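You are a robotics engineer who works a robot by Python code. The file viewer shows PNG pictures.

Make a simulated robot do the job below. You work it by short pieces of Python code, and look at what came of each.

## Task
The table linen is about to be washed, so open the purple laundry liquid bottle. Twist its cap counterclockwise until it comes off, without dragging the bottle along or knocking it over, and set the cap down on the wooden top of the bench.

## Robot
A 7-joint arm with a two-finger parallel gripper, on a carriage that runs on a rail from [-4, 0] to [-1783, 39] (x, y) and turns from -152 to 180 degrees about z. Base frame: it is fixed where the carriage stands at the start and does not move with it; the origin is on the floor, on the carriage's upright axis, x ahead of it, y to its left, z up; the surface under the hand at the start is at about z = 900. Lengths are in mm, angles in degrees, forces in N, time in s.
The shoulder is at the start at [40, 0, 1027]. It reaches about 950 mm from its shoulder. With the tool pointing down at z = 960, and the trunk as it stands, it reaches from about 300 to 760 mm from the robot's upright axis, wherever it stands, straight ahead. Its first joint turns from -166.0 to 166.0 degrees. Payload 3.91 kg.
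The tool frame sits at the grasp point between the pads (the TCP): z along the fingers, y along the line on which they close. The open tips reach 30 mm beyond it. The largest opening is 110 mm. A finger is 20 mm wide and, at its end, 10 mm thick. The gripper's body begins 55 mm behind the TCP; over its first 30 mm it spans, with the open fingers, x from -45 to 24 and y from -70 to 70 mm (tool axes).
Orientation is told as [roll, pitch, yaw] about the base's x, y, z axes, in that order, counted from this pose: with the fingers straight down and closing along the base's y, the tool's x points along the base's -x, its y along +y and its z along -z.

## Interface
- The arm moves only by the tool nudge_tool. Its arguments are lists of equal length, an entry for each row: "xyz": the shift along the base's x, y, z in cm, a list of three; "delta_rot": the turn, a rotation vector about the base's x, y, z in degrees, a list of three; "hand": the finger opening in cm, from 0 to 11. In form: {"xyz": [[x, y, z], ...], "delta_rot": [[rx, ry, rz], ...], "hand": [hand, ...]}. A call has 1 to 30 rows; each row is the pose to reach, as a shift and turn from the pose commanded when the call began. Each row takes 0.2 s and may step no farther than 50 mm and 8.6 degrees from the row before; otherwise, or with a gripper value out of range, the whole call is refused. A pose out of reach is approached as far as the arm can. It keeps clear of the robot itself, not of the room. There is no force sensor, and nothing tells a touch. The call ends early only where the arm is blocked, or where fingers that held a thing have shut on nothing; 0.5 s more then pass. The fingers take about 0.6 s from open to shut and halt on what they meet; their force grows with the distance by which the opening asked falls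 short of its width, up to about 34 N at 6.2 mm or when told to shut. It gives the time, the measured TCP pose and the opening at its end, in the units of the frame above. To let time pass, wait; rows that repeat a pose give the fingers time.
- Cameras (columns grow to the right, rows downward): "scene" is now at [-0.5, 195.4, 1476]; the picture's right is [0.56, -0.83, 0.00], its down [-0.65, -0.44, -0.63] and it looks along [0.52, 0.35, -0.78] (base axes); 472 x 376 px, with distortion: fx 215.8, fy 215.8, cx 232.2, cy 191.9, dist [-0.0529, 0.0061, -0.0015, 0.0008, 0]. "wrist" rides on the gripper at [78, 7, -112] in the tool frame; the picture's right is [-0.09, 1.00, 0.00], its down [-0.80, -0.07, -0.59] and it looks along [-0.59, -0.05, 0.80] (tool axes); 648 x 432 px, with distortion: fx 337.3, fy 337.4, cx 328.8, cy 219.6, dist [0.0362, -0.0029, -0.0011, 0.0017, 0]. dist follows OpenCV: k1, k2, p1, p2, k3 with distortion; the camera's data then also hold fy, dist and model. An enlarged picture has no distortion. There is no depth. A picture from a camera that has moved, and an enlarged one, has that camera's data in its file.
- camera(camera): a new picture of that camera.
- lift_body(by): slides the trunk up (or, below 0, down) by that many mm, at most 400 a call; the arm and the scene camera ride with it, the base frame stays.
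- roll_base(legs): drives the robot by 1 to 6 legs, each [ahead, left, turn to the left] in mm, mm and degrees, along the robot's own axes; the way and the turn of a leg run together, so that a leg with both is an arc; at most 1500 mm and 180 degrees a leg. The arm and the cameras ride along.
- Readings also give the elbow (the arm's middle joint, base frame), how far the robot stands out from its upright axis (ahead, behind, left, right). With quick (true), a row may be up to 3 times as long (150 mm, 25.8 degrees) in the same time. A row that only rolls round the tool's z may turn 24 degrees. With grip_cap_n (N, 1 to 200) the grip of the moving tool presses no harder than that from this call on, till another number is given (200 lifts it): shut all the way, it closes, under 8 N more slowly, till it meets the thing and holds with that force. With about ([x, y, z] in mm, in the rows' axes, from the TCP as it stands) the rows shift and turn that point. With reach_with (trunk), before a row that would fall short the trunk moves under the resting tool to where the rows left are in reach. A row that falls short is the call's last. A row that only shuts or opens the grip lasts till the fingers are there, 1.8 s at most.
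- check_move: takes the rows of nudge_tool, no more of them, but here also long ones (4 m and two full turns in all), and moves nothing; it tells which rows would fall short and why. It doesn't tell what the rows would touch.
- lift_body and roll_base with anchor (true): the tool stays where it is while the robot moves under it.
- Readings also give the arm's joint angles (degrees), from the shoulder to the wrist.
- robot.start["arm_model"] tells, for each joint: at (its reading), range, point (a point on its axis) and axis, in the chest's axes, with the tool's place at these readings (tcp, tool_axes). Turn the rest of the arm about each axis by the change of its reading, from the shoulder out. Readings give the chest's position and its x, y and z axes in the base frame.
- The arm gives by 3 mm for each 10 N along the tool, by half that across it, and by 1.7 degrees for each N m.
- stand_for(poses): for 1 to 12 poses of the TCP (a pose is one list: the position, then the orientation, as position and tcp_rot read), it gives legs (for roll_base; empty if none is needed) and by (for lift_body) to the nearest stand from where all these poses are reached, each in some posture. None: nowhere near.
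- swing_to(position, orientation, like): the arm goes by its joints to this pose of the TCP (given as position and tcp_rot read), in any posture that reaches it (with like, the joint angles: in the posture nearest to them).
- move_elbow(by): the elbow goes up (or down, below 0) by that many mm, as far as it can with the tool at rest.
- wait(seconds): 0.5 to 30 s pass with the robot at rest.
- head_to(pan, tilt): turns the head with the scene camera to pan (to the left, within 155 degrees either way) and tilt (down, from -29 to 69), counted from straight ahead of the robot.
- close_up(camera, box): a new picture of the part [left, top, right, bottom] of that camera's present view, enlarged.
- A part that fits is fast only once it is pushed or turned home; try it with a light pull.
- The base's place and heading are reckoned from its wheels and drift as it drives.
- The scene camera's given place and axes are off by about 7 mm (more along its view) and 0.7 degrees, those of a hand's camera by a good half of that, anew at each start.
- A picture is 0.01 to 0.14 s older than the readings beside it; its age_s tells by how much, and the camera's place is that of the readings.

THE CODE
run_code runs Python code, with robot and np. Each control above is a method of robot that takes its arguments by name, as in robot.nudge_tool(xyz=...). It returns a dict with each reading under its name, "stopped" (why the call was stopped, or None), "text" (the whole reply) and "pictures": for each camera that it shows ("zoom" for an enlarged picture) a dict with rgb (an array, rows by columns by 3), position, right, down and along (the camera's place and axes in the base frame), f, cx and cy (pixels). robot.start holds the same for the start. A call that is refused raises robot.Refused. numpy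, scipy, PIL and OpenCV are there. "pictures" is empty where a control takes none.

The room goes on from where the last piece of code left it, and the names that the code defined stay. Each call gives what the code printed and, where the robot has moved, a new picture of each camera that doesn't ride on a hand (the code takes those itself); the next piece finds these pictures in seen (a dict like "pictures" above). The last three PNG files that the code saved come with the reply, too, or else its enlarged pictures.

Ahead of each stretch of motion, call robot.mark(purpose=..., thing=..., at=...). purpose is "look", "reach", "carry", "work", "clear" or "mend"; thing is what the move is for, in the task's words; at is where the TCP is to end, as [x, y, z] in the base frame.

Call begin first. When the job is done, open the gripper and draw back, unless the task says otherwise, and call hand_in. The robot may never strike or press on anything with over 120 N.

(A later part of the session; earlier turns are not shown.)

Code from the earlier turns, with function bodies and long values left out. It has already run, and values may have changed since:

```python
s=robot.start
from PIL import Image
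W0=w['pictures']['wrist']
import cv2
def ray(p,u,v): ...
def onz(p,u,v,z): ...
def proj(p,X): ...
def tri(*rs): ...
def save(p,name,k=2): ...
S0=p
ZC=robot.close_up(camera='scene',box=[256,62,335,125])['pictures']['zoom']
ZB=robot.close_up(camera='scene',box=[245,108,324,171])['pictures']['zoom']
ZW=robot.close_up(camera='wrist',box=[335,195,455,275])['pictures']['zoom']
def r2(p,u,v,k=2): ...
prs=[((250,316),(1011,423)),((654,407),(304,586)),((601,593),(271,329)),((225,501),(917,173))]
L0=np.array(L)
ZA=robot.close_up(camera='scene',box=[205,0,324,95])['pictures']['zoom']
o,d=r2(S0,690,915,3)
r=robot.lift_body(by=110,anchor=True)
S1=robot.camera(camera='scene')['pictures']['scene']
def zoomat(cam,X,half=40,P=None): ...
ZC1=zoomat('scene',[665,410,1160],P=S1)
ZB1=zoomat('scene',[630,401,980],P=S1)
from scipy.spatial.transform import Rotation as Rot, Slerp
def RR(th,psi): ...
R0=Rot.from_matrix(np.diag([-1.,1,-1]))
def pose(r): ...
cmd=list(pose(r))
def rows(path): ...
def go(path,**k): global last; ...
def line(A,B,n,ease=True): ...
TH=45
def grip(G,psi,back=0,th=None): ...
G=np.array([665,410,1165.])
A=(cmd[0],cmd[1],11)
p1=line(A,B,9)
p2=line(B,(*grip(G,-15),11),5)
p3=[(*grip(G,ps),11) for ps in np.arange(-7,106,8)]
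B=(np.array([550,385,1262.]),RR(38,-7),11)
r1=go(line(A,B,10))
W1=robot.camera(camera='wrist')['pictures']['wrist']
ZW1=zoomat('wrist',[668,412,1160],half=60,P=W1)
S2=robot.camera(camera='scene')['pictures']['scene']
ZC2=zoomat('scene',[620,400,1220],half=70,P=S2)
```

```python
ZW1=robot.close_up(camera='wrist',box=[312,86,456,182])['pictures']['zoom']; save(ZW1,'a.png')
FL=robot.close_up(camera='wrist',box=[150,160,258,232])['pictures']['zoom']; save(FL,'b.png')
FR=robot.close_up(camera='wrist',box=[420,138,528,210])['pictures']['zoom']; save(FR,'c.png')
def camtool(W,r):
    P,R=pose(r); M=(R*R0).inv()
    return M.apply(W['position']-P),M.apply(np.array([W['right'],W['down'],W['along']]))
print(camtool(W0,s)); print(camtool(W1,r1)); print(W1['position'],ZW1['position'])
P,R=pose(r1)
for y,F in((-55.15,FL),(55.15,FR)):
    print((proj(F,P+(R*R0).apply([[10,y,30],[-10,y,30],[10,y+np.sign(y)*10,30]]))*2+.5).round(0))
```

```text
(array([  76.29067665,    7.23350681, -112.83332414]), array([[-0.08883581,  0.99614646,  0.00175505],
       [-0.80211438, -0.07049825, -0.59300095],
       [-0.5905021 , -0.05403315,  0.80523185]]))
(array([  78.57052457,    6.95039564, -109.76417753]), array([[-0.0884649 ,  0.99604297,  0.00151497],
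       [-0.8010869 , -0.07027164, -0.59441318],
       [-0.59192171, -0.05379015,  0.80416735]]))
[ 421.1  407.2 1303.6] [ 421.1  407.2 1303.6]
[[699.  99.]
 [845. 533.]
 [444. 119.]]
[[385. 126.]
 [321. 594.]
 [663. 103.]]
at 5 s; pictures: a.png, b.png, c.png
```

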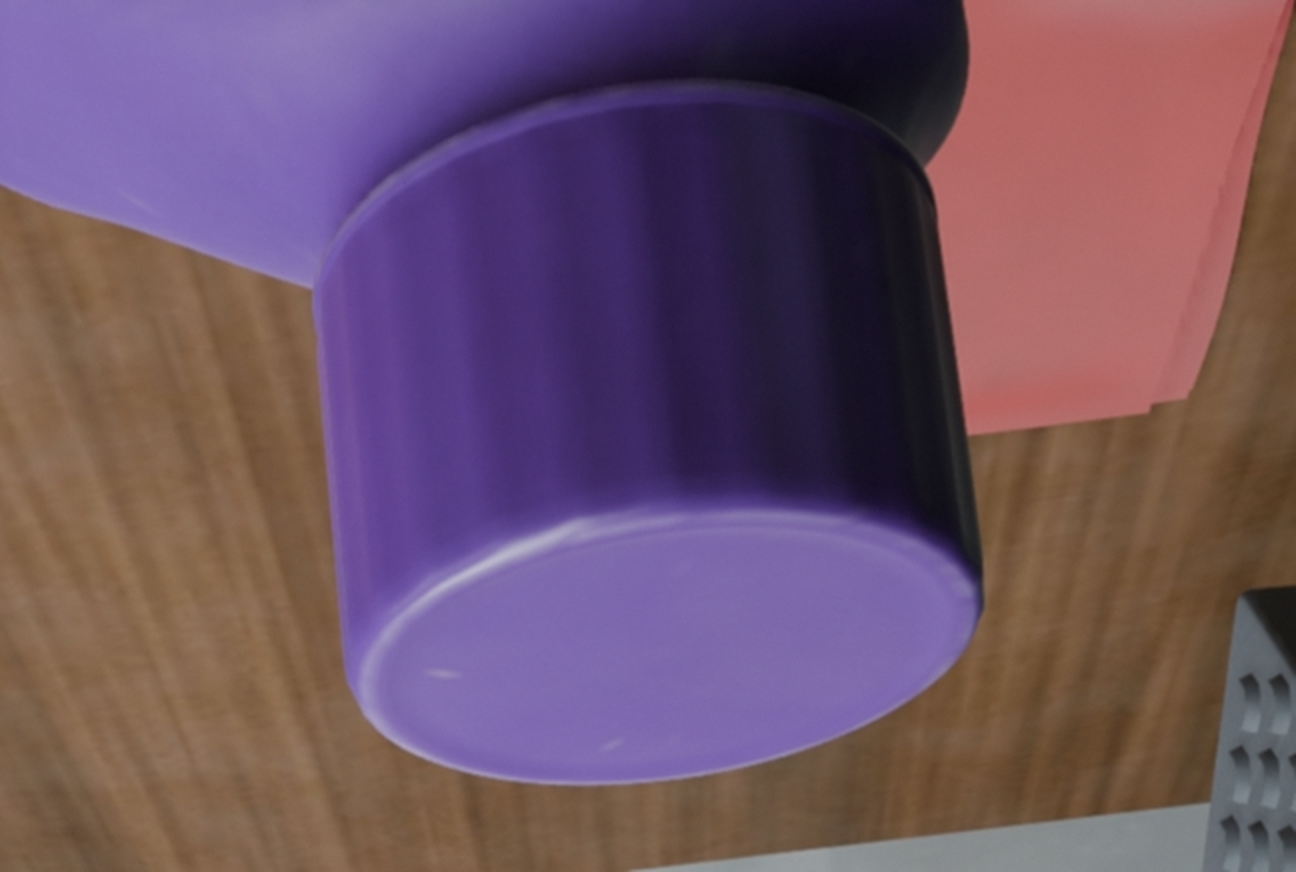

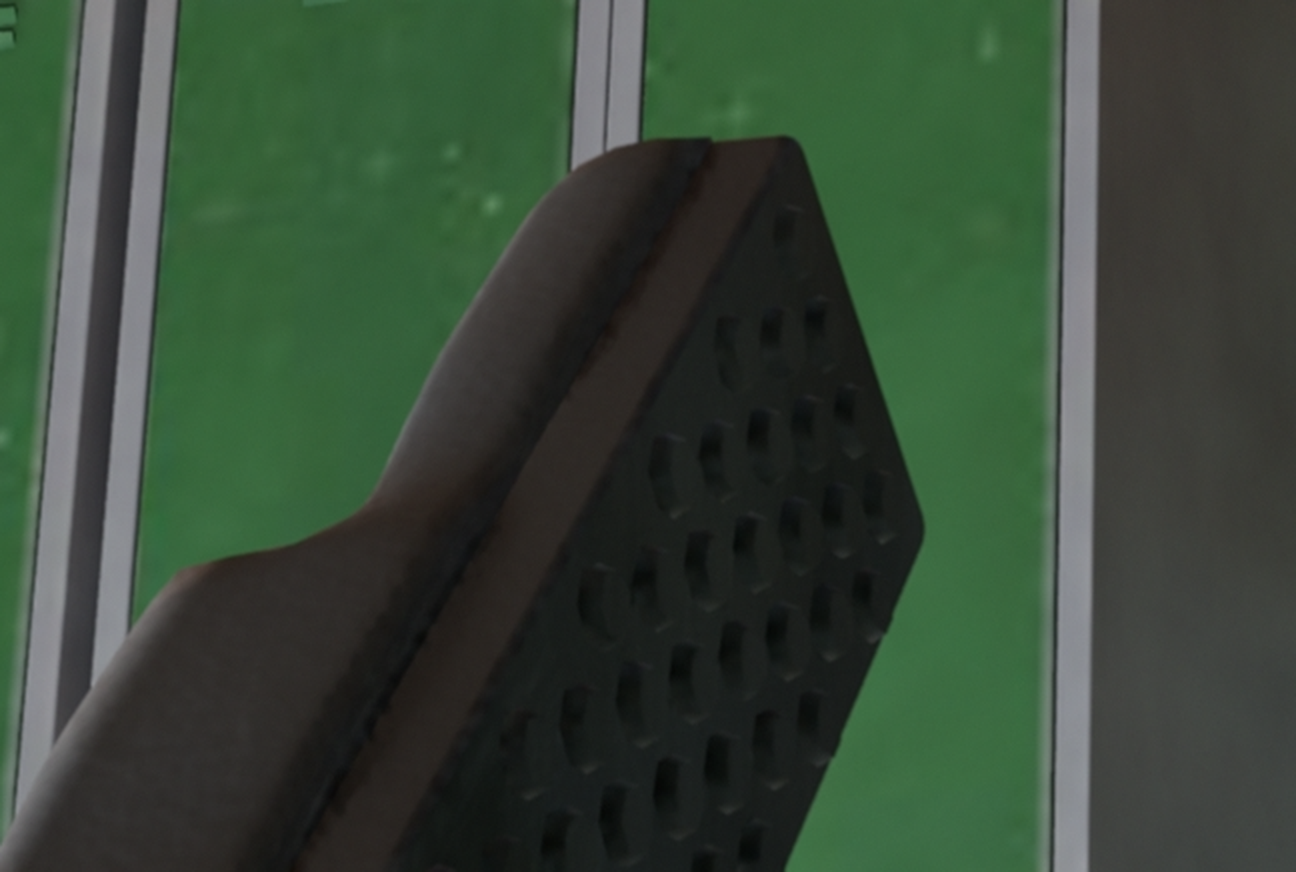

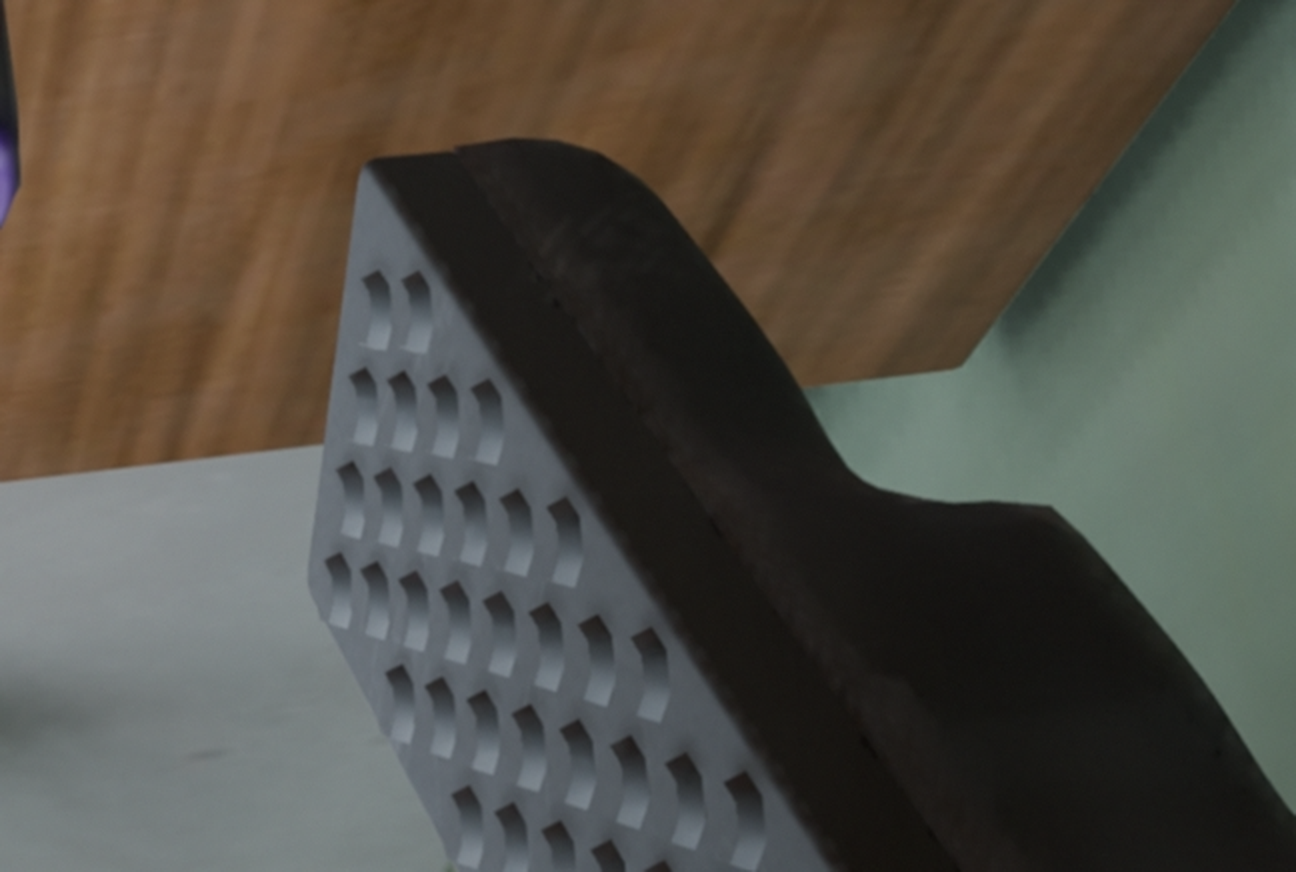

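```python
SL=robot.close_up(camera='wrist',box=[120,270,240,350])['pictures']['zoom']
SR=robot.close_up(camera='wrist',box=[426,240,552,324])['pictures']['zoom']
def saveb(p,name,k=2,g=0.55):
    im=Image.fromarray((255*(p['rgb']/255.)**g).astype(np.uint8)); im.resize((im.width*k,im.height*k),Image.LANCZOS).save(name)
saveb(SL,'a.png'); saveb(SR,'b.png')
FB=robot.close_up(camera='wrist',box=[290,160,470,280])['pictures']['zoom']; save(FB,'c.png')
```

```text
at 5 s; pictures: a.png, b.png, c.png
```

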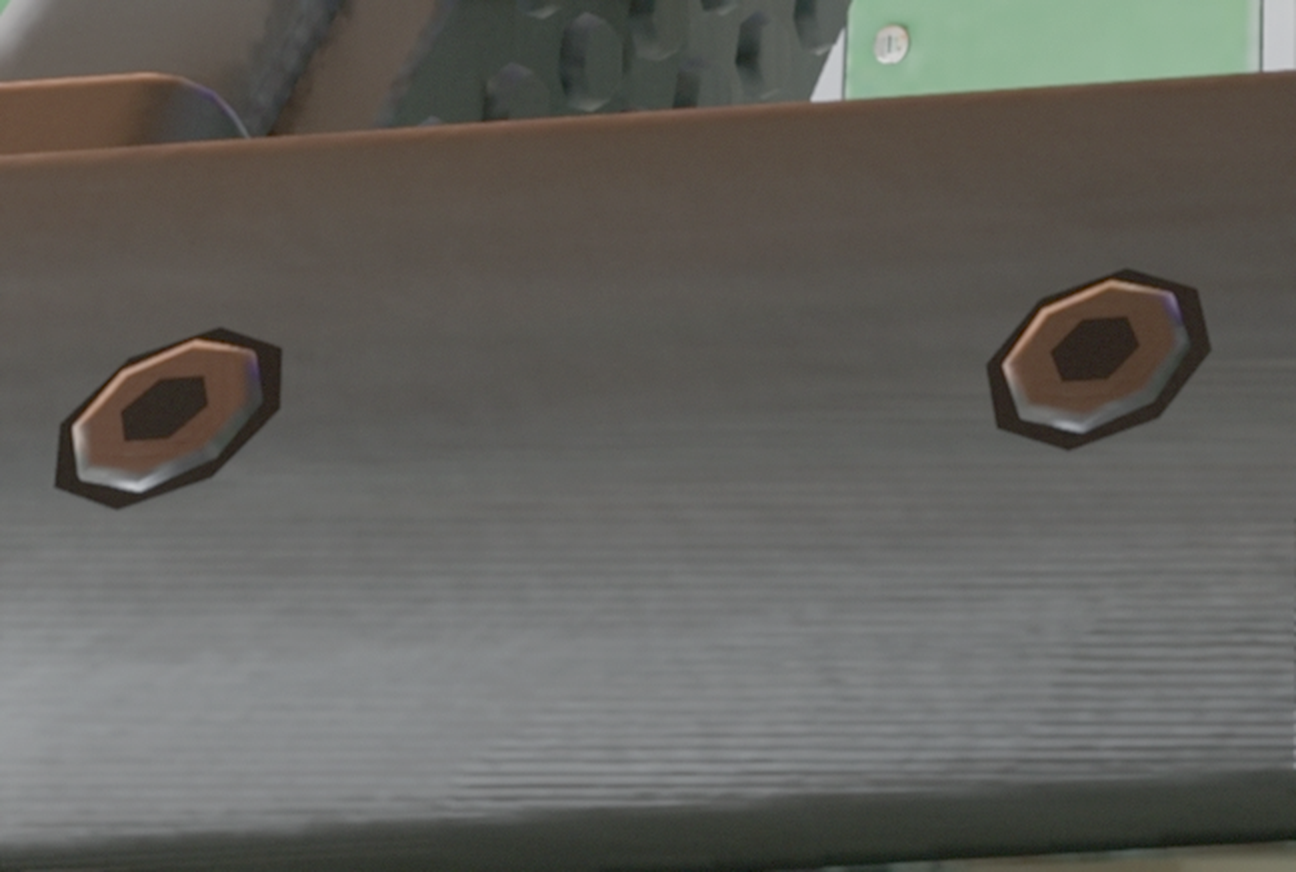

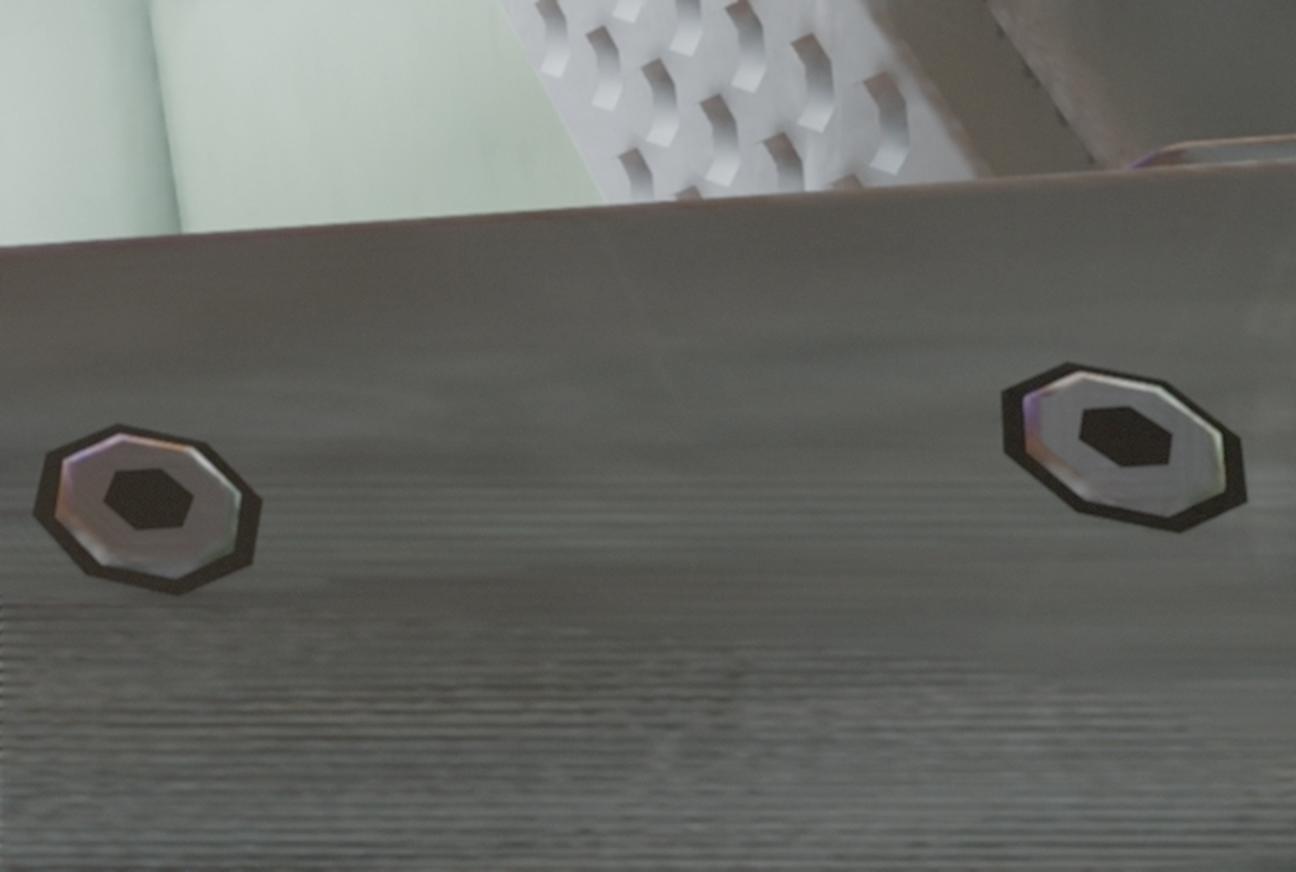

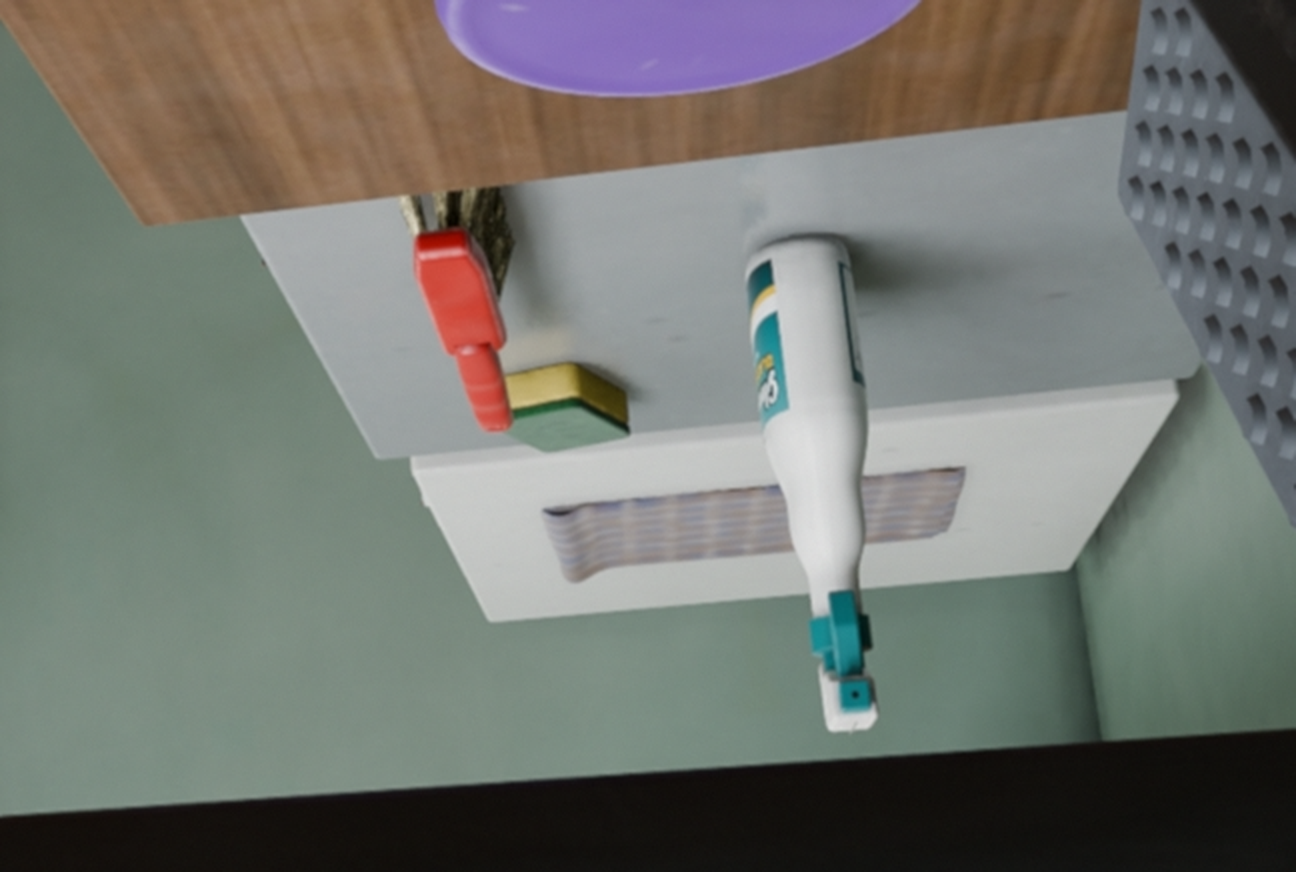

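```python
from scipy.optimize import least_squares
CT=np.array([77.6,7.1,-112.0]); CA=(camtool(W0,s)[1]+camtool(W1,r1)[1])/2; CA=Rot.from_matrix(CA.T).as_matrix()
def axes(p): return Rot.from_matrix(np.array([p['right'],p['down'],p['along']]).T).as_matrix()
def toolof(W):
    M=axes(W)@CA.T; return W['position']-M@CT,M
print(toolof(W0)[0],toolof(W1)[0])
def nrm(p,u,v,k=2):
    o,d=r2(p,u,v,k); c=np.linalg.solve(np.array([p['right'],p['down'],p['along']]).T,d); return c/np.linalg.norm(c)
views={'s0':('s',S0),'s1':('s',S1),'w0':('w',W0),'w1':('w',W1)}
obs=[] # view, point, dir, sigma(rad)
def ob(v,p,n,u,w,sg=0.001,k=2): obs.append((v,n,nrm(p,u,w,k),sg))
for i,(a,b,c) in enumerate(zip([x[0] for x in prs],[x[1] for x in prs],[(295,301),(655,391),(611,543),(274,451)])):
    ob('s0',ZB,f'L{i}',*a,.0007); ob('w0',ZW,f'L{i}',*b,.0007); ob('s1',ZB1,f'L{i}',*c,.0007)
ob('s0',S0,'B0',869,791,.005,3); ob('w0',W0,'B0',496,53,.003)
ob('s0',S0,'B1',1137,276,.003,3); ob('w1',FB,'B1',145,225)
ob('s0',ZC,'B2',357,69); ob('w1',FR,'B2',961,368)
ob('s0',ZC,'C0',292,545,.002); ob('w1',W1,'C0',921,151,.004)
ob('s0',ZA,'T0',372,366); ob('w1',W1,'T0',1172,495,.003)
ob('s0',ZA,'T1',373,316); ob('w1',W1,'T1',1186,541,.003)
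ob('s0',ZC,'K0',536,249); ob('w1',ZW1,'K0',443,674)
ob('s0',ZC,'K1',517,208); ob('w1',ZW1,'K1',611,745)
ob('w1',FL,'f-+@w1',799,134);ob('w1',FL,'f--@w1',927,528);ob('w1',FR,'f++@w1',361,159);ob('w1',FR,'f+-@w1',306,588)
ob('s0',ZA,'f++@w0',296,622,.0015);ob('s0',ZA,'f+-@w0',350,589,.0015);ob('s0',ZC,'f-+@w0',705,442,.0015)
ob('s1',ZB1,'f++@w0',27,97,.002);ob('s1',ZB1,'f-+@w0',698,369,.002)
ob('w1',SL,'r-o@w1',164,408);ob('w1',SL,'r-i@w1',1095,348);ob('w1',SR,'r+i@w1',149,498);ob('w1',SR,'r+o@w1',1126,436)
ob('s1',ZC1,'r+i@w0',82,139);ob('s1',ZC1,'r-i@w0',458,257);ob('s1',ZC1,'r-o@w0',628,310)
ob('s0',ZA,'r-i@w0',797,41,.0015);ob('s0',ZA,'r+i@w0',446,3,.003)
sil=[] # view, dir, kind
def sl(v,p,kind,pts):
    for a in pts: sil.append((v,nrm(p,*a),kind))
sl('w1',ZW1,'side',[(319,360),(330,510),(341,650),(940,240),(960,390),(980,555)])
sl('w1',ZW1,'top',[(480,774),(600,785),(750,765),(870,721)])
sl('w1',ZW1,'bot',[(450,137),(560,96),(690,79),(810,92)])
sl('s0',ZC,'side',[(362,243),(343,345),(574,270),(553,365)]); sl('s0',ZC,'top',[(420,183),(470,181),(530,192)]); sl('s0',ZC,'bot',[(400,416),(450,423),(500,419)])
sl('s1',ZC1,'side',[(386,320),(371,400),(566,375),(555,428)]); sl('s1',ZC1,'bot',[(420,471),(465,478),(510,473)])
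init={f'L{i}':L0[i] for i in range(4)}
init.update(B0=[265,184,900],B1=[1464,171,900],B2=[1458,753,900],C0=[970,557,902],T0=[660,575,1250],T1=[660,575,1275],K0=[665,395,1184],K1=[685,405,1184])
def solve(extra=None):
    names=list(init); vs=list(views)
    x0=np.concatenate([np.zeros(12),[9,55.6,30,20,-65,25,46],[668,412,1183,1138,27.5],np.zeros(6*len(vs))]+[np.array(init[n],float) for n in names])
    def unpack(x):
        cams={};tools={}
        for i,v in enumerate(vs):
            kind,p=views[v]; c=x[0:6] if kind=='w' else x[6:12]; e=x[24+6*i:30+6*i]
            E=Rot.from_rotvec(e[3:]).as_matrix(); Aa=E@axes(p); o=p['position']+e[:3]
            cams[v]=(o+Aa@c[:3],Aa@Rot.from_rotvec(c[3:]).as_matrix())
            if kind=='w': M=Aa@CA.T; tools[v]=(o-M@CT,M)
        k=24+6*len(vs); pts={n:x[k+3*i:k+3*i+3] for i,n in enumerate(names)}
        return cams,tools,pts
    def res(x):
        cams,tools,pts=unpack(x); fx,fy,fz,rx,rz,ri,ro=x[12:19]; cx,cy,zt,zb,Rr=x[19:24]; out=[]
        for v,n,d,sg in obs:
            if '@' in n:
                sy=1 if n[1]=='+' else -1
                q=[fx*(1 if n[2]=='+' else -1),sy*fy,fz] if n[0]=='f' else [rx,sy*(ri if n[2]=='i' else ro),rz]
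                P,M=tools[n[4:]]; X=P+M@q
            else: X=pts[n]
            o,Aa=cams[v]; c=Aa.T@(X-o); out+=list((c/np.linalg.norm(c)-d)/sg)
        for v,d,kind in sil:
            o,Aa=cams[v]; D=Aa@d; dist=np.linalg.norm(o-[cx,cy,zt])
            if kind=='side':
                e=abs((cx-o[0])*D[1]-(cy-o[1])*D[0])/np.hypot(*D[:2])-Rr; out.append(e/dist/.001)
            else:
                z=zt if kind=='top' else zb; X=o+D*(z-o[2])/D[2]; e=(np.hypot(X[0]-cx,X[1]-cy)-(Rr-(1.2 if kind=='top' else 0)))*abs(D[2]); out.append(e/dist/.003)
        out+=list(x[0:3]/2.5)+list(x[3:6]/.005)+list(x[6:9]/[4,4,7])+list(x[9:12]/.008)
        out+=[(fx-9.3)/.7,(fy-55.6)/.4,(fz-29.8)/.5]
        for i in range(len(vs)): out+=list(x[24+6*i:27+6*i]/.5)+list(x[27+6*i:30+6*i]/.0015)
        out+=[(pts['B0'][2]-pts['B1'][2])/1,(pts['B2'][2]-pts['B1'][2])/1,(pts['B0'][2]-900)/8,(pts['L0'][2]-pts['L1'][2])/.5,(pts['L2'][2]-pts['L3'][2])/.5]
        out+=list((pts['L0']-pts['L3'])[:2]/.5)+list((pts['L1']-pts['L2'])[:2]/.5)
        if extra: out+=extra(x)
        return np.array(out)
    f=least_squares(res,x0,loss='soft_l1',x_scale='jac'); x=f.x
    sd=np.sqrt(np.diag(np.linalg.pinv(f.jac.T@f.jac)))
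    np.set_printoptions(suppress=True,precision=2)
    print('cost',f.cost,'max',abs(f.fun).max()); print('wrist',x[:3],np.degrees(x[3:6]),'scene',x[6:9],np.degrees(x[9:12])); print('hand',x[12:19]); print('cap',x[19:24],sd[19:24])
    cams,tools,pts=unpack(x); print({n:pts[n].round(1).tolist() for n in pts})
    return x,cams,tools,pts
X,cams,tools,pts=solve()
```

```text
[ 282.40756097  306.01823083 1375.16716359] [ 549.1152175   383.88902596 1262.55280062]
cost 101.49473254188338 max 39.88873206025646
wrist [-2.21 -2.13 -6.29] [-0.23  0.11  0.27] scene [ 2.11 -2.91 -6.08] [-0.08 -0.3   0.69]
hand [  9.58  55.42  29.8   23.28 -63.79  25.05  45.65]
cap [ 673.36  409.55 1183.26 1143.05   28.83] [3.34 0.87 1.79 2.2  0.37]
{'L0': [618.7, 462.8, 994.2], 'L1': [645.0, 338.9, 994.3], 'L2': [644.9, 338.8, 919.1], 'L3': [618.7, 462.9, 919.2], 'B0': [262.3, 183.9, 900.9], 'B1': [1449.2, 160.3, 900.9], 'B2': [1461.7, 754.1, 900.9], 'C0': [987.5, 562.2, 893.8], 'T0': [638.9, 519.2, 1273.0], 'T1': [650.5, 525.5, 1285.7], 'K0': [668.2, 390.0, 1184.0], 'K1': [689.6, 404.0, 1183.7]}
at 5 s; pictures: none, as the robot has not moved
```

```python
obs[:]=[o for o in obs if not(o[0]=='s0' and o[1] in('T0','T1'))]
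ob('s0',ZA,'T0',464,319); ob('s0',ZA,'T1',467,268)
X,cams,tools,pts=solve()
```

```text
cost 10.29847216849679 max 2.3119183482948995
wrist [-2.23 -2.05 -5.78] [-0.17  0.12  0.26] scene [ 2.52 -3.3  -5.4 ] [-0.11 -0.37  0.55]
hand [  9.55  55.29  29.88  23.18 -63.54  24.96  45.49]
cap [ 668.08  409.24 1185.45 1146.1    28.26] [2.39 0.68 1.45 1.7  0.28]
{'L0': [615.9, 462.8, 996.3], 'L1': [642.3, 339.6, 996.4], 'L2': [642.2, 339.4, 921.5], 'L3': [615.9, 462.9, 921.6], 'B0': [261.8, 184.9, 903.6], 'B1': [1438.5, 163.1, 903.7], 'B2': [1452.1, 751.6, 903.7], 'C0': [976.2, 559.8, 900.6], 'T0': [726.7, 560.4, 1260.8], 'T1': [722.7, 559.0, 1279.8], 'K0': [663.2, 390.1, 1186.1], 'K1': [683.6, 403.8, 1186.1]}
at 5 s; pictures: none, as the robot has not moved
```

```python
OFF=10
def grip(G,psi,back=0,th=None):
    R=RR(TH if th is None else th,psi); z=R.apply([0,0,-1]); return np.array(G,float)-z*(OFF+back),R
def bez(ctrl,Ra,Rb,ha,hb,n,rf=1.0):
    from math import comb
    slp=Slerp([0,1],Rot.concatenate([Ra,Rb])); out=[]; m=len(ctrl)-1
    for i in range(1,n+1):
        t=i/n; t=0.4*t+0.6*(3*t*t-2*t**3)
        out.append((sum(comb(m,k)*t**k*(1-t)**(m-k)*np.array(c,float) for k,c in enumerate(ctrl)),slp(min(1,t/rf)),ha+(hb-ha)*t))
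    return out
G=np.array([668.5,409.8,1170.]); PS0=-12
E=grip(G,PS0)
pa=bez([cmd[0],grip(G,PS0,back=85)[0],E[0]],cmd[1],E[1],11,8,8,rf=.75)
print(robot.check_move(**rows(pa+[(*grip(G,ps),8) for ps in np.arange(PS0+8,109,8)]))['text'])
robot.mark(purpose='reach',thing='cap of the purple laundry liquid bottle',at=E[0].round().tolist())
r2_=go(pa)
import time; time.sleep(.5)
W2=robot.camera(camera='wrist')['pictures']['wrist']; save(W2,'a.png'); print(toolof(W2)[0],cmd[0])
ZW2c=zoomat('wrist',[668,409,1168],half=120,P=W2); save(ZW2c,'b.png')
S3=robot.camera(camera='scene')['pictures']['scene']
ZS3=zoomat('scene',[650,410,1070],half=60,P=S3); save(ZS3,'c.png')
```

```text
every row is in reach
None {'time': 6.6, 'position': [662.1, 412.7, 1179.7], 'tcp_rot': [0.2, -45.0, -12.3], 'gripper_width': 79.3, 'joint angles': [-55.8, 47.3, -26.8, 59.7, -20.8, 49.3, 63.9], 'elbow': [224.9, 239.7, 1370.6], 'chest position': [0.1, -0.1, 1136.6]}
[ 662.75  413.04 1179.13] [ 661.58  411.27 1177.07]
at 7 s; pictures: scene, a.png, b.png, c.png
```

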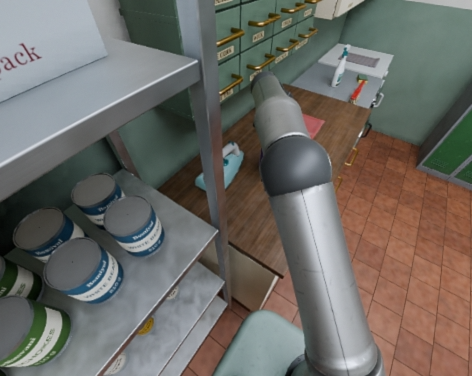

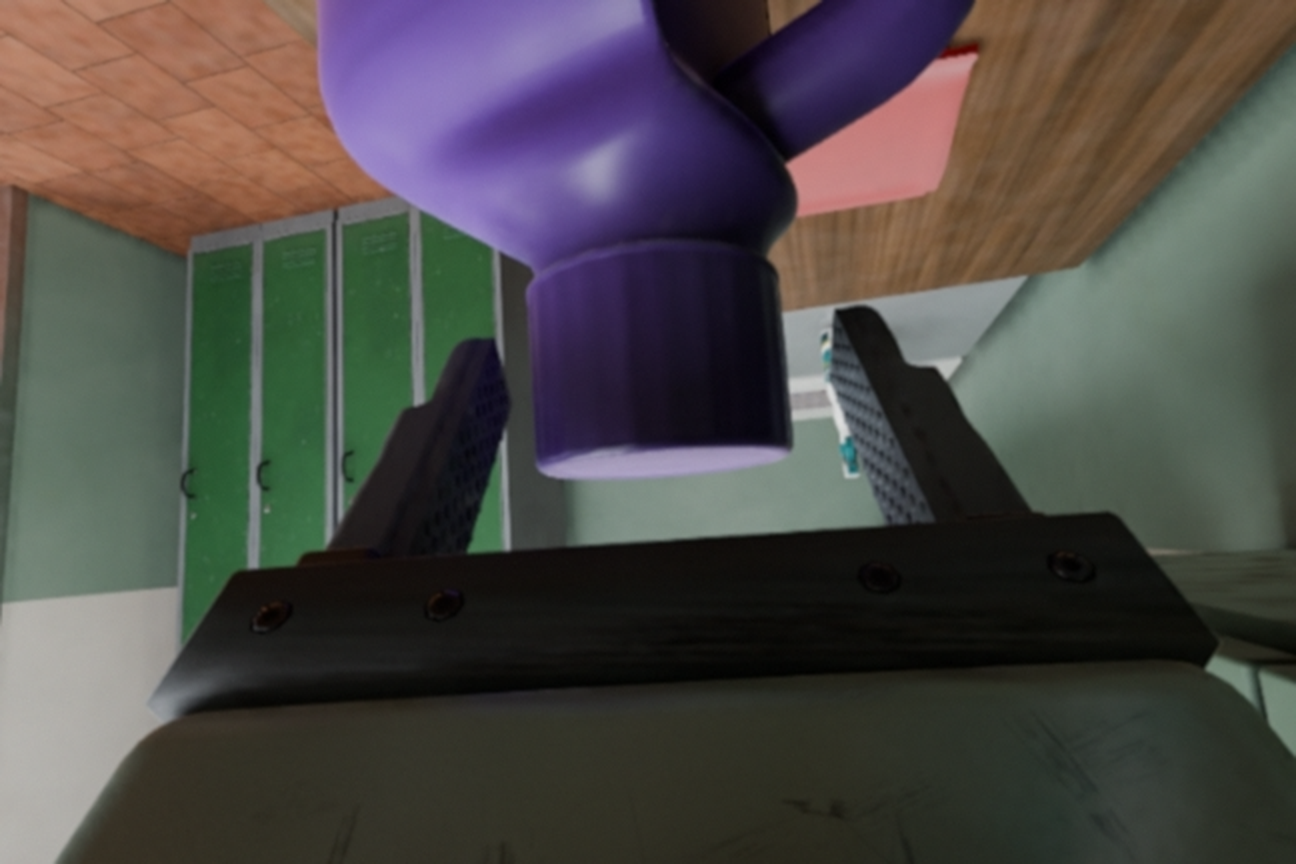

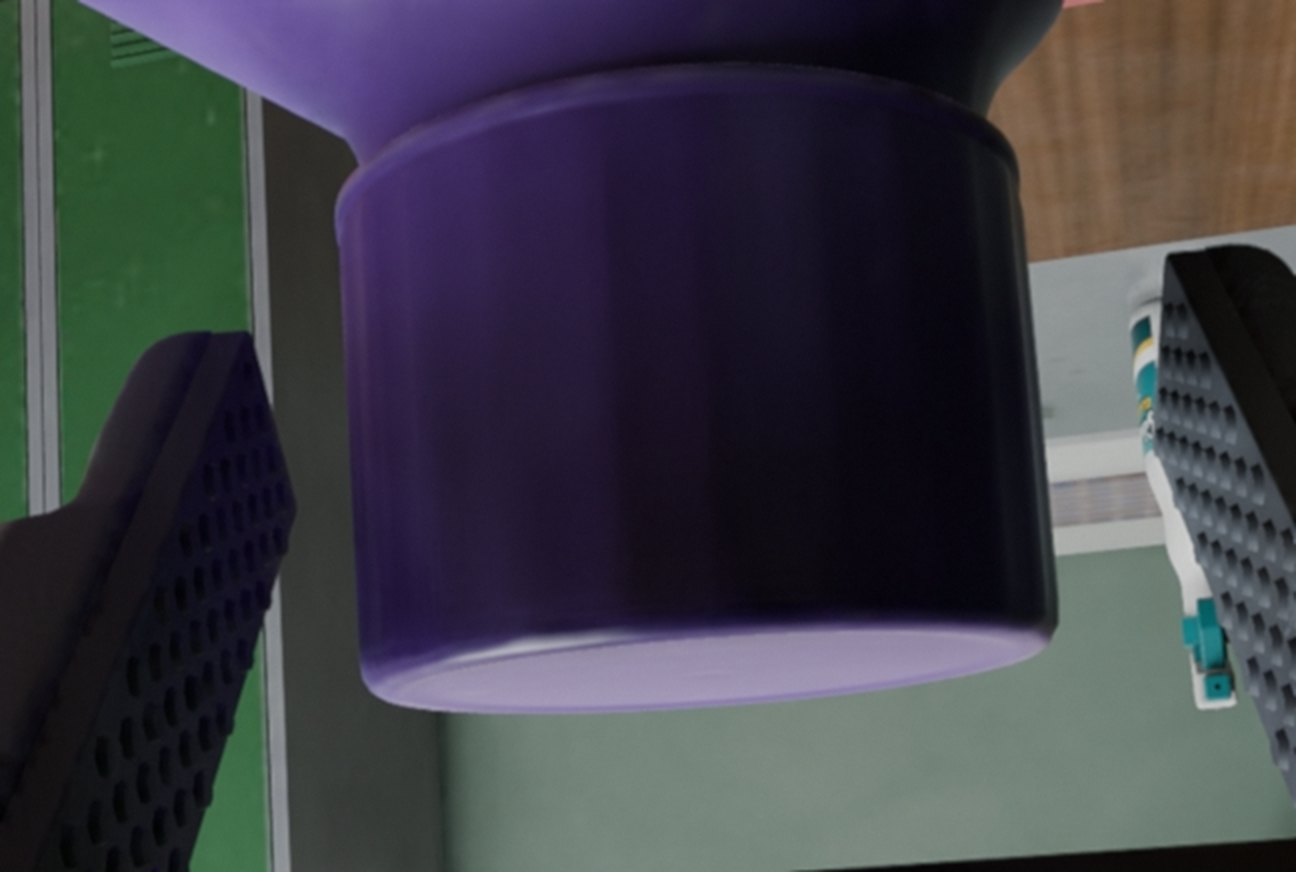

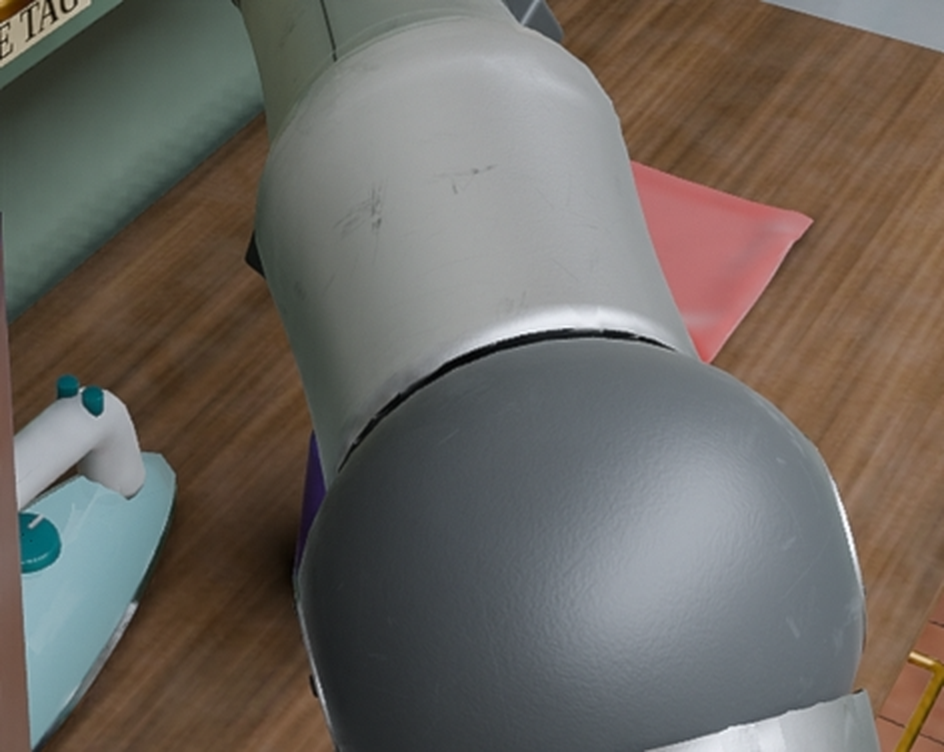

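```python
views['w2']=('w',W2)
sl('w2',ZW2c,'side',[(341,290),(350,460),(359,640),(1026,240),(1042,420),(1056,590)])
sl('w2',ZW2c,'top',[(450,711),(600,713),(750,705),(900,687)])
sl('w2',ZW2c,'bot',[(480,99),(600,71),(720,62),(860,73)])
ob('w2',W2,'B2',1079,266,.003); ob('w2',W2,'C0',981,46,.004)
init['N']=[1750,500,1080]; ob('w1',FB,'N',855,694); ob('w2',ZW2c,'N',1217,686)
X,cams,tools,pts=solve()
P,M=tools['w2']; print(P, P+M@[0,0,OFF], M.T@(np.array([X[19],X[20],1171])-P))
```

```text
cost 14.384265558626733 max 2.432997391152769
wrist [-2.28 -2.51 -6.08] [-0.34  0.14  0.28] scene [ 2.11 -2.31 -5.62] [-0.01 -0.3   0.48]
hand [  9.58  55.37  29.88  23.52 -63.64  24.98  45.53]
cap [ 670.48  409.79 1185.63 1145.6    28.41] [1.38 0.54 0.75 0.85 0.2 ]
{'L0': [618.2, 463.3, 995.6], 'L1': [644.7, 339.8, 995.7], 'L2': [644.6, 339.6, 920.8], 'L3': [618.2, 463.4, 920.8], 'B0': [262.9, 184.6, 902.3], 'B1': [1451.5, 161.1, 902.4], 'B2': [1464.2, 756.0, 902.3], 'C0': [979.4, 560.7, 900.3], 'T0': [727.3, 561.0, 1261.6], 'T1': [723.2, 559.5, 1280.6], 'K0': [665.1, 390.5, 1186.2], 'K1': [685.6, 404.3, 1186.1], 'N': [1706.1, 465.6, 1110.3]}
[ 662.46  412.73 1178.93] [ 669.39  411.28 1171.87] [-0.35 -1.23 11.58]
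at 7 s; pictures: none, as the robot has not moved
```

```python
G=np.array([670.2,409.0,1170.])
def gp(psi,F=0,dz=0):
    a=np.radians(psi); return grip(G+[.075*F*np.cos(a),.075*F*np.sin(a),dz-.225*F],psi)
robot.mark(purpose='work',thing='cap of the purple laundry liquid bottle',at=gp(2,16)[0].round().tolist())
r3=go([(*gp(-12),6.8),(*gp(-12),0),(*gp(-12,16),0),(*gp(-9,16),0),(*gp(-5,16),0),(*gp(-1,16),0),(*gp(2,16),0)])
def look(tag=''):
    time.sleep(.4)
    W=robot.camera(camera='wrist')['pictures']['wrist']; save(W,'a.png'); P,M=toolof(W); print('G meas',P+M@[0,0,OFF])
    Z=robot.close_up(camera='wrist',box=[210,100,450,260])['pictures']['zoom']; saveb(Z,'b.png',g=.75)
    S=robot.camera(camera='scene')['pictures']['scene']
    ZS=zoomat('scene',[630,401,980],P=S); 
    im=cv2.resize(ZS['rgb'],None,fx=2,fy=2,interpolation=cv2.INTER_CUBIC)
    for i,c in enumerate([(295,301),(655,391),(611,543),(274,451)]):
        o,d=r2(ZB1,*c); q=proj(ZS,o+d*np.linalg.norm(pts[f'L{i}']-o))[0]*2+.5; cv2.circle(im,tuple(int(round(t)) for t in q),5,(255,0,0),1)
    Image.fromarray(im).save('c.png')
    return W,Z,ZS
V3=look()
```

```text
None {'time': 8.4, 'position': [663.4, 408.2, 1178.4], 'tcp_rot': [0.4, -45.1, 0.9], 'gripper_width': 57.2, 'joint angles': [-52.3, 41.8, -21.5, 68.2, -21.1, 37.2, 52.5], 'elbow': [221.0, 213.4, 1398.4], 'chest position': [-0.2, -0.7, 1136.4]}
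G meas [ 671.67  408.26 1170.29]
at 8 s; pictures: scene, a.png, b.png, c.png
```

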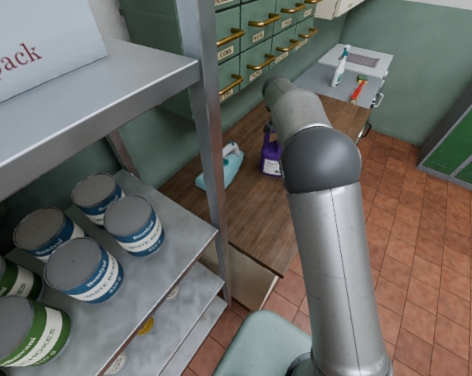

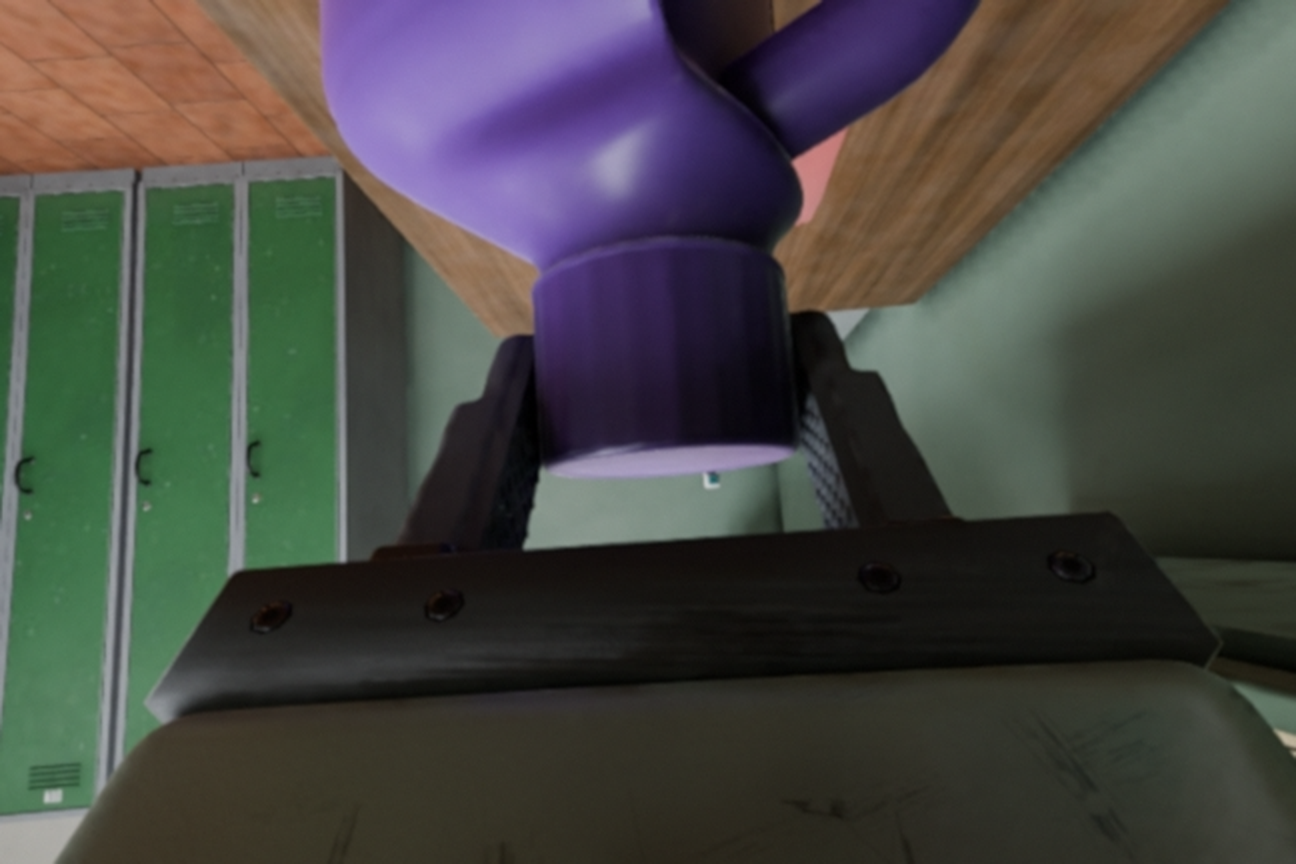

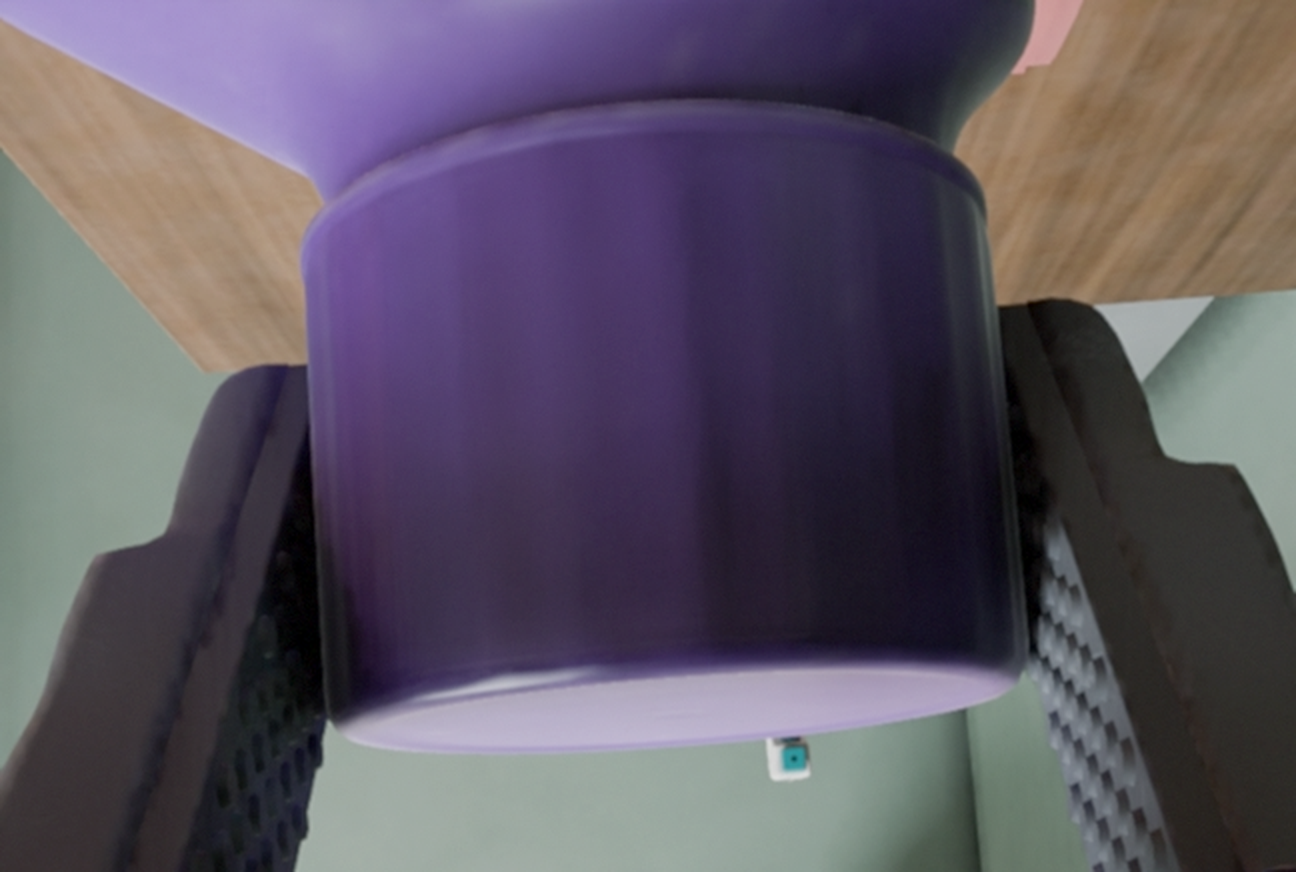

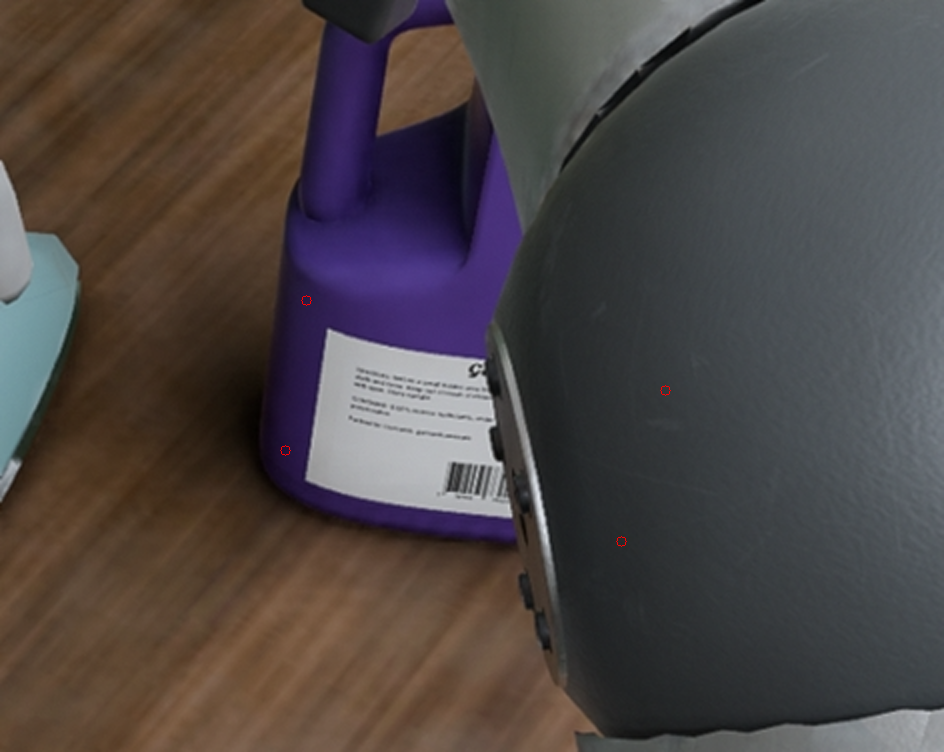

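```python
def corr(p,kind):
    c=X[0:6] if kind=='w' else X[6:12]; Aa=axes(p); q=dict(p); q['position']=p['position']+Aa@c[:3]
    B_=Aa@Rot.from_rotvec(c[3:]).as_matrix(); q['right'],q['down'],q['along']=B_.T; return q
def eul(W): return (Rot.from_matrix(toolof(W)[1])*R0.inv()).as_euler('xyz',degrees=True)
print(eul(W1),eul(W2),eul(V3[0]))
for Z,o_ in ((ZW2c,[('N',1217,686)]),(V3[1],[('N',794,759),('B1',203,373)])):
    for n,u,v in o_: print(n,proj(corr(Z,'w'),pts[n])[0]*2+.5,(u,v),Z['f']*2)
def label(ZS,d):
    for i,c in d.items():
        z=pts[f'L{i}'][2]; o,dd=r2(corr(ZS,'s'),*c); Q=o+dd*(z-o[2])/dd[2]
        a=Q[:2]-X[19:21]; b=pts[f'L{i}'][:2]-X[19:21]
        print(i,Q-pts[f'L{i}'],'turn',np.degrees(np.arctan2(b[0]*a[1]-b[1]*a[0],a@b)),'dr',np.linalg.norm(a)-np.linalg.norm(b))
label(ZB1,{0:(295,301),3:(274,451)})
label(V3[2],{0:(327,329),3:(305,481)})
def capfit(Z,side,top,bot,Rr=28.41):
    q=corr(Z,'w'); P,M=toolof(Z)
    def res(x):
        out=[]
        for a in side:
            o,D=r2(q,*a); out.append(abs((x[0]-o[0])*D[1]-(x[1]-o[1])*D[0])/np.hypot(*D[:2])-Rr)
        for z,rr,pp in((x[2],Rr-1.2,top),(x[3],Rr,bot)):
            for a in pp:
                o,D=r2(q,*a); Q=o+D*(z-o[2])/D[2]; out.append((np.hypot(*(Q[:2]-x[:2]))-rr)*abs(D[2]))
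        return out
    g=P+M@[0,0,OFF]; f=least_squares(res,[g[0],g[1],g[2]+14,g[2]-26]); print('cap',f.x,'rel G',f.x-[g[0],g[1],g[2],g[2]],f.fun)
capfit(ZW2c,[(341,290),(350,460),(359,640),(1026,240),(1042,420),(1056,590)],[(450,711),(600,713),(750,705),(900,687)],[(480,99),(600,71),(720,62),(860,73)])
capfit(V3[1],[(305,330),(315,500),(326,690),(993,270),(1010,470),(1026,640)],[(450,752),(600,751),(750,739),(900,718)],[(480,127),(600,104),(720,98),(860,113)])
```

```text
[ -0.01 -37.75  -7.19] [  0.21 -45.11 -12.1 ] [  0.36 -45.21   0.93]
N [1216.48  686.24] (1217, 686) 1830.4
N [794.1  761.07] (794, 759) 1829.8
B1 [205.46 374.59] (203, 373) 1829.8
0 [ 0.29 -0.16  0.  ] turn -0.07537907907107844 dr -0.3198050608086618
3 [1.07 0.38 0.  ] turn -0.7955165475873761 dr -0.46961473154826194
0 [ -8.78 -13.38   0.  ] turn 12.347710486011213 dr -1.7429497720208502
3 [ -9.28 -13.69   0.  ] turn 12.756628228203056 dr -1.5010444440837887
cap [ 670.88  410.07 1185.89 1145.76] rel G [  1.19  -1.52  13.82 -26.31] [ 0.11 -0.02 -0.1   0.18  0.03 -0.2  -0.07  0.01  0.08 -0.06  0.03  0.06
 -0.01 -0.09]
cap [ 672.58  408.28 1183.82 1143.82] rel G [  0.91   0.02  13.54 -26.47] [ 0.16 -0.   -0.16  0.22 -0.06 -0.17 -0.01  0.11 -0.   -0.14 -0.03 -0.
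 -0.    0.04]
at 8 s; pictures: none, as the robot has not moved
```

```python
robot.mark(purpose='mend',thing='purple laundry liquid bottle',at=gp(-12.6)[0].round().tolist())
r4=go([(*gp(-1,0),0),(*gp(-8,0),0),(*gp(-12.6,0),0)])
V4=look(); print(eul(V4[0]))
```

```text
None {'time': 9.4, 'position': [662.7, 408.8, 1180.1], 'tcp_rot': [0.5, -45.0, -12.4], 'gripper_width': 57.2, 'joint angles': [-55.7, 47.1, -27.0, 60.1, -20.7, 48.9, 64.0], 'elbow': [225.0, 237.3, 1369.1], 'chest position': [0.2, -0.3, 1136.4]}
G meas [ 670.53  407.86 1169.59]
[  0.46 -45.17 -12.45]
at 9 s; pictures: scene, a.png, b.png, c.png
```

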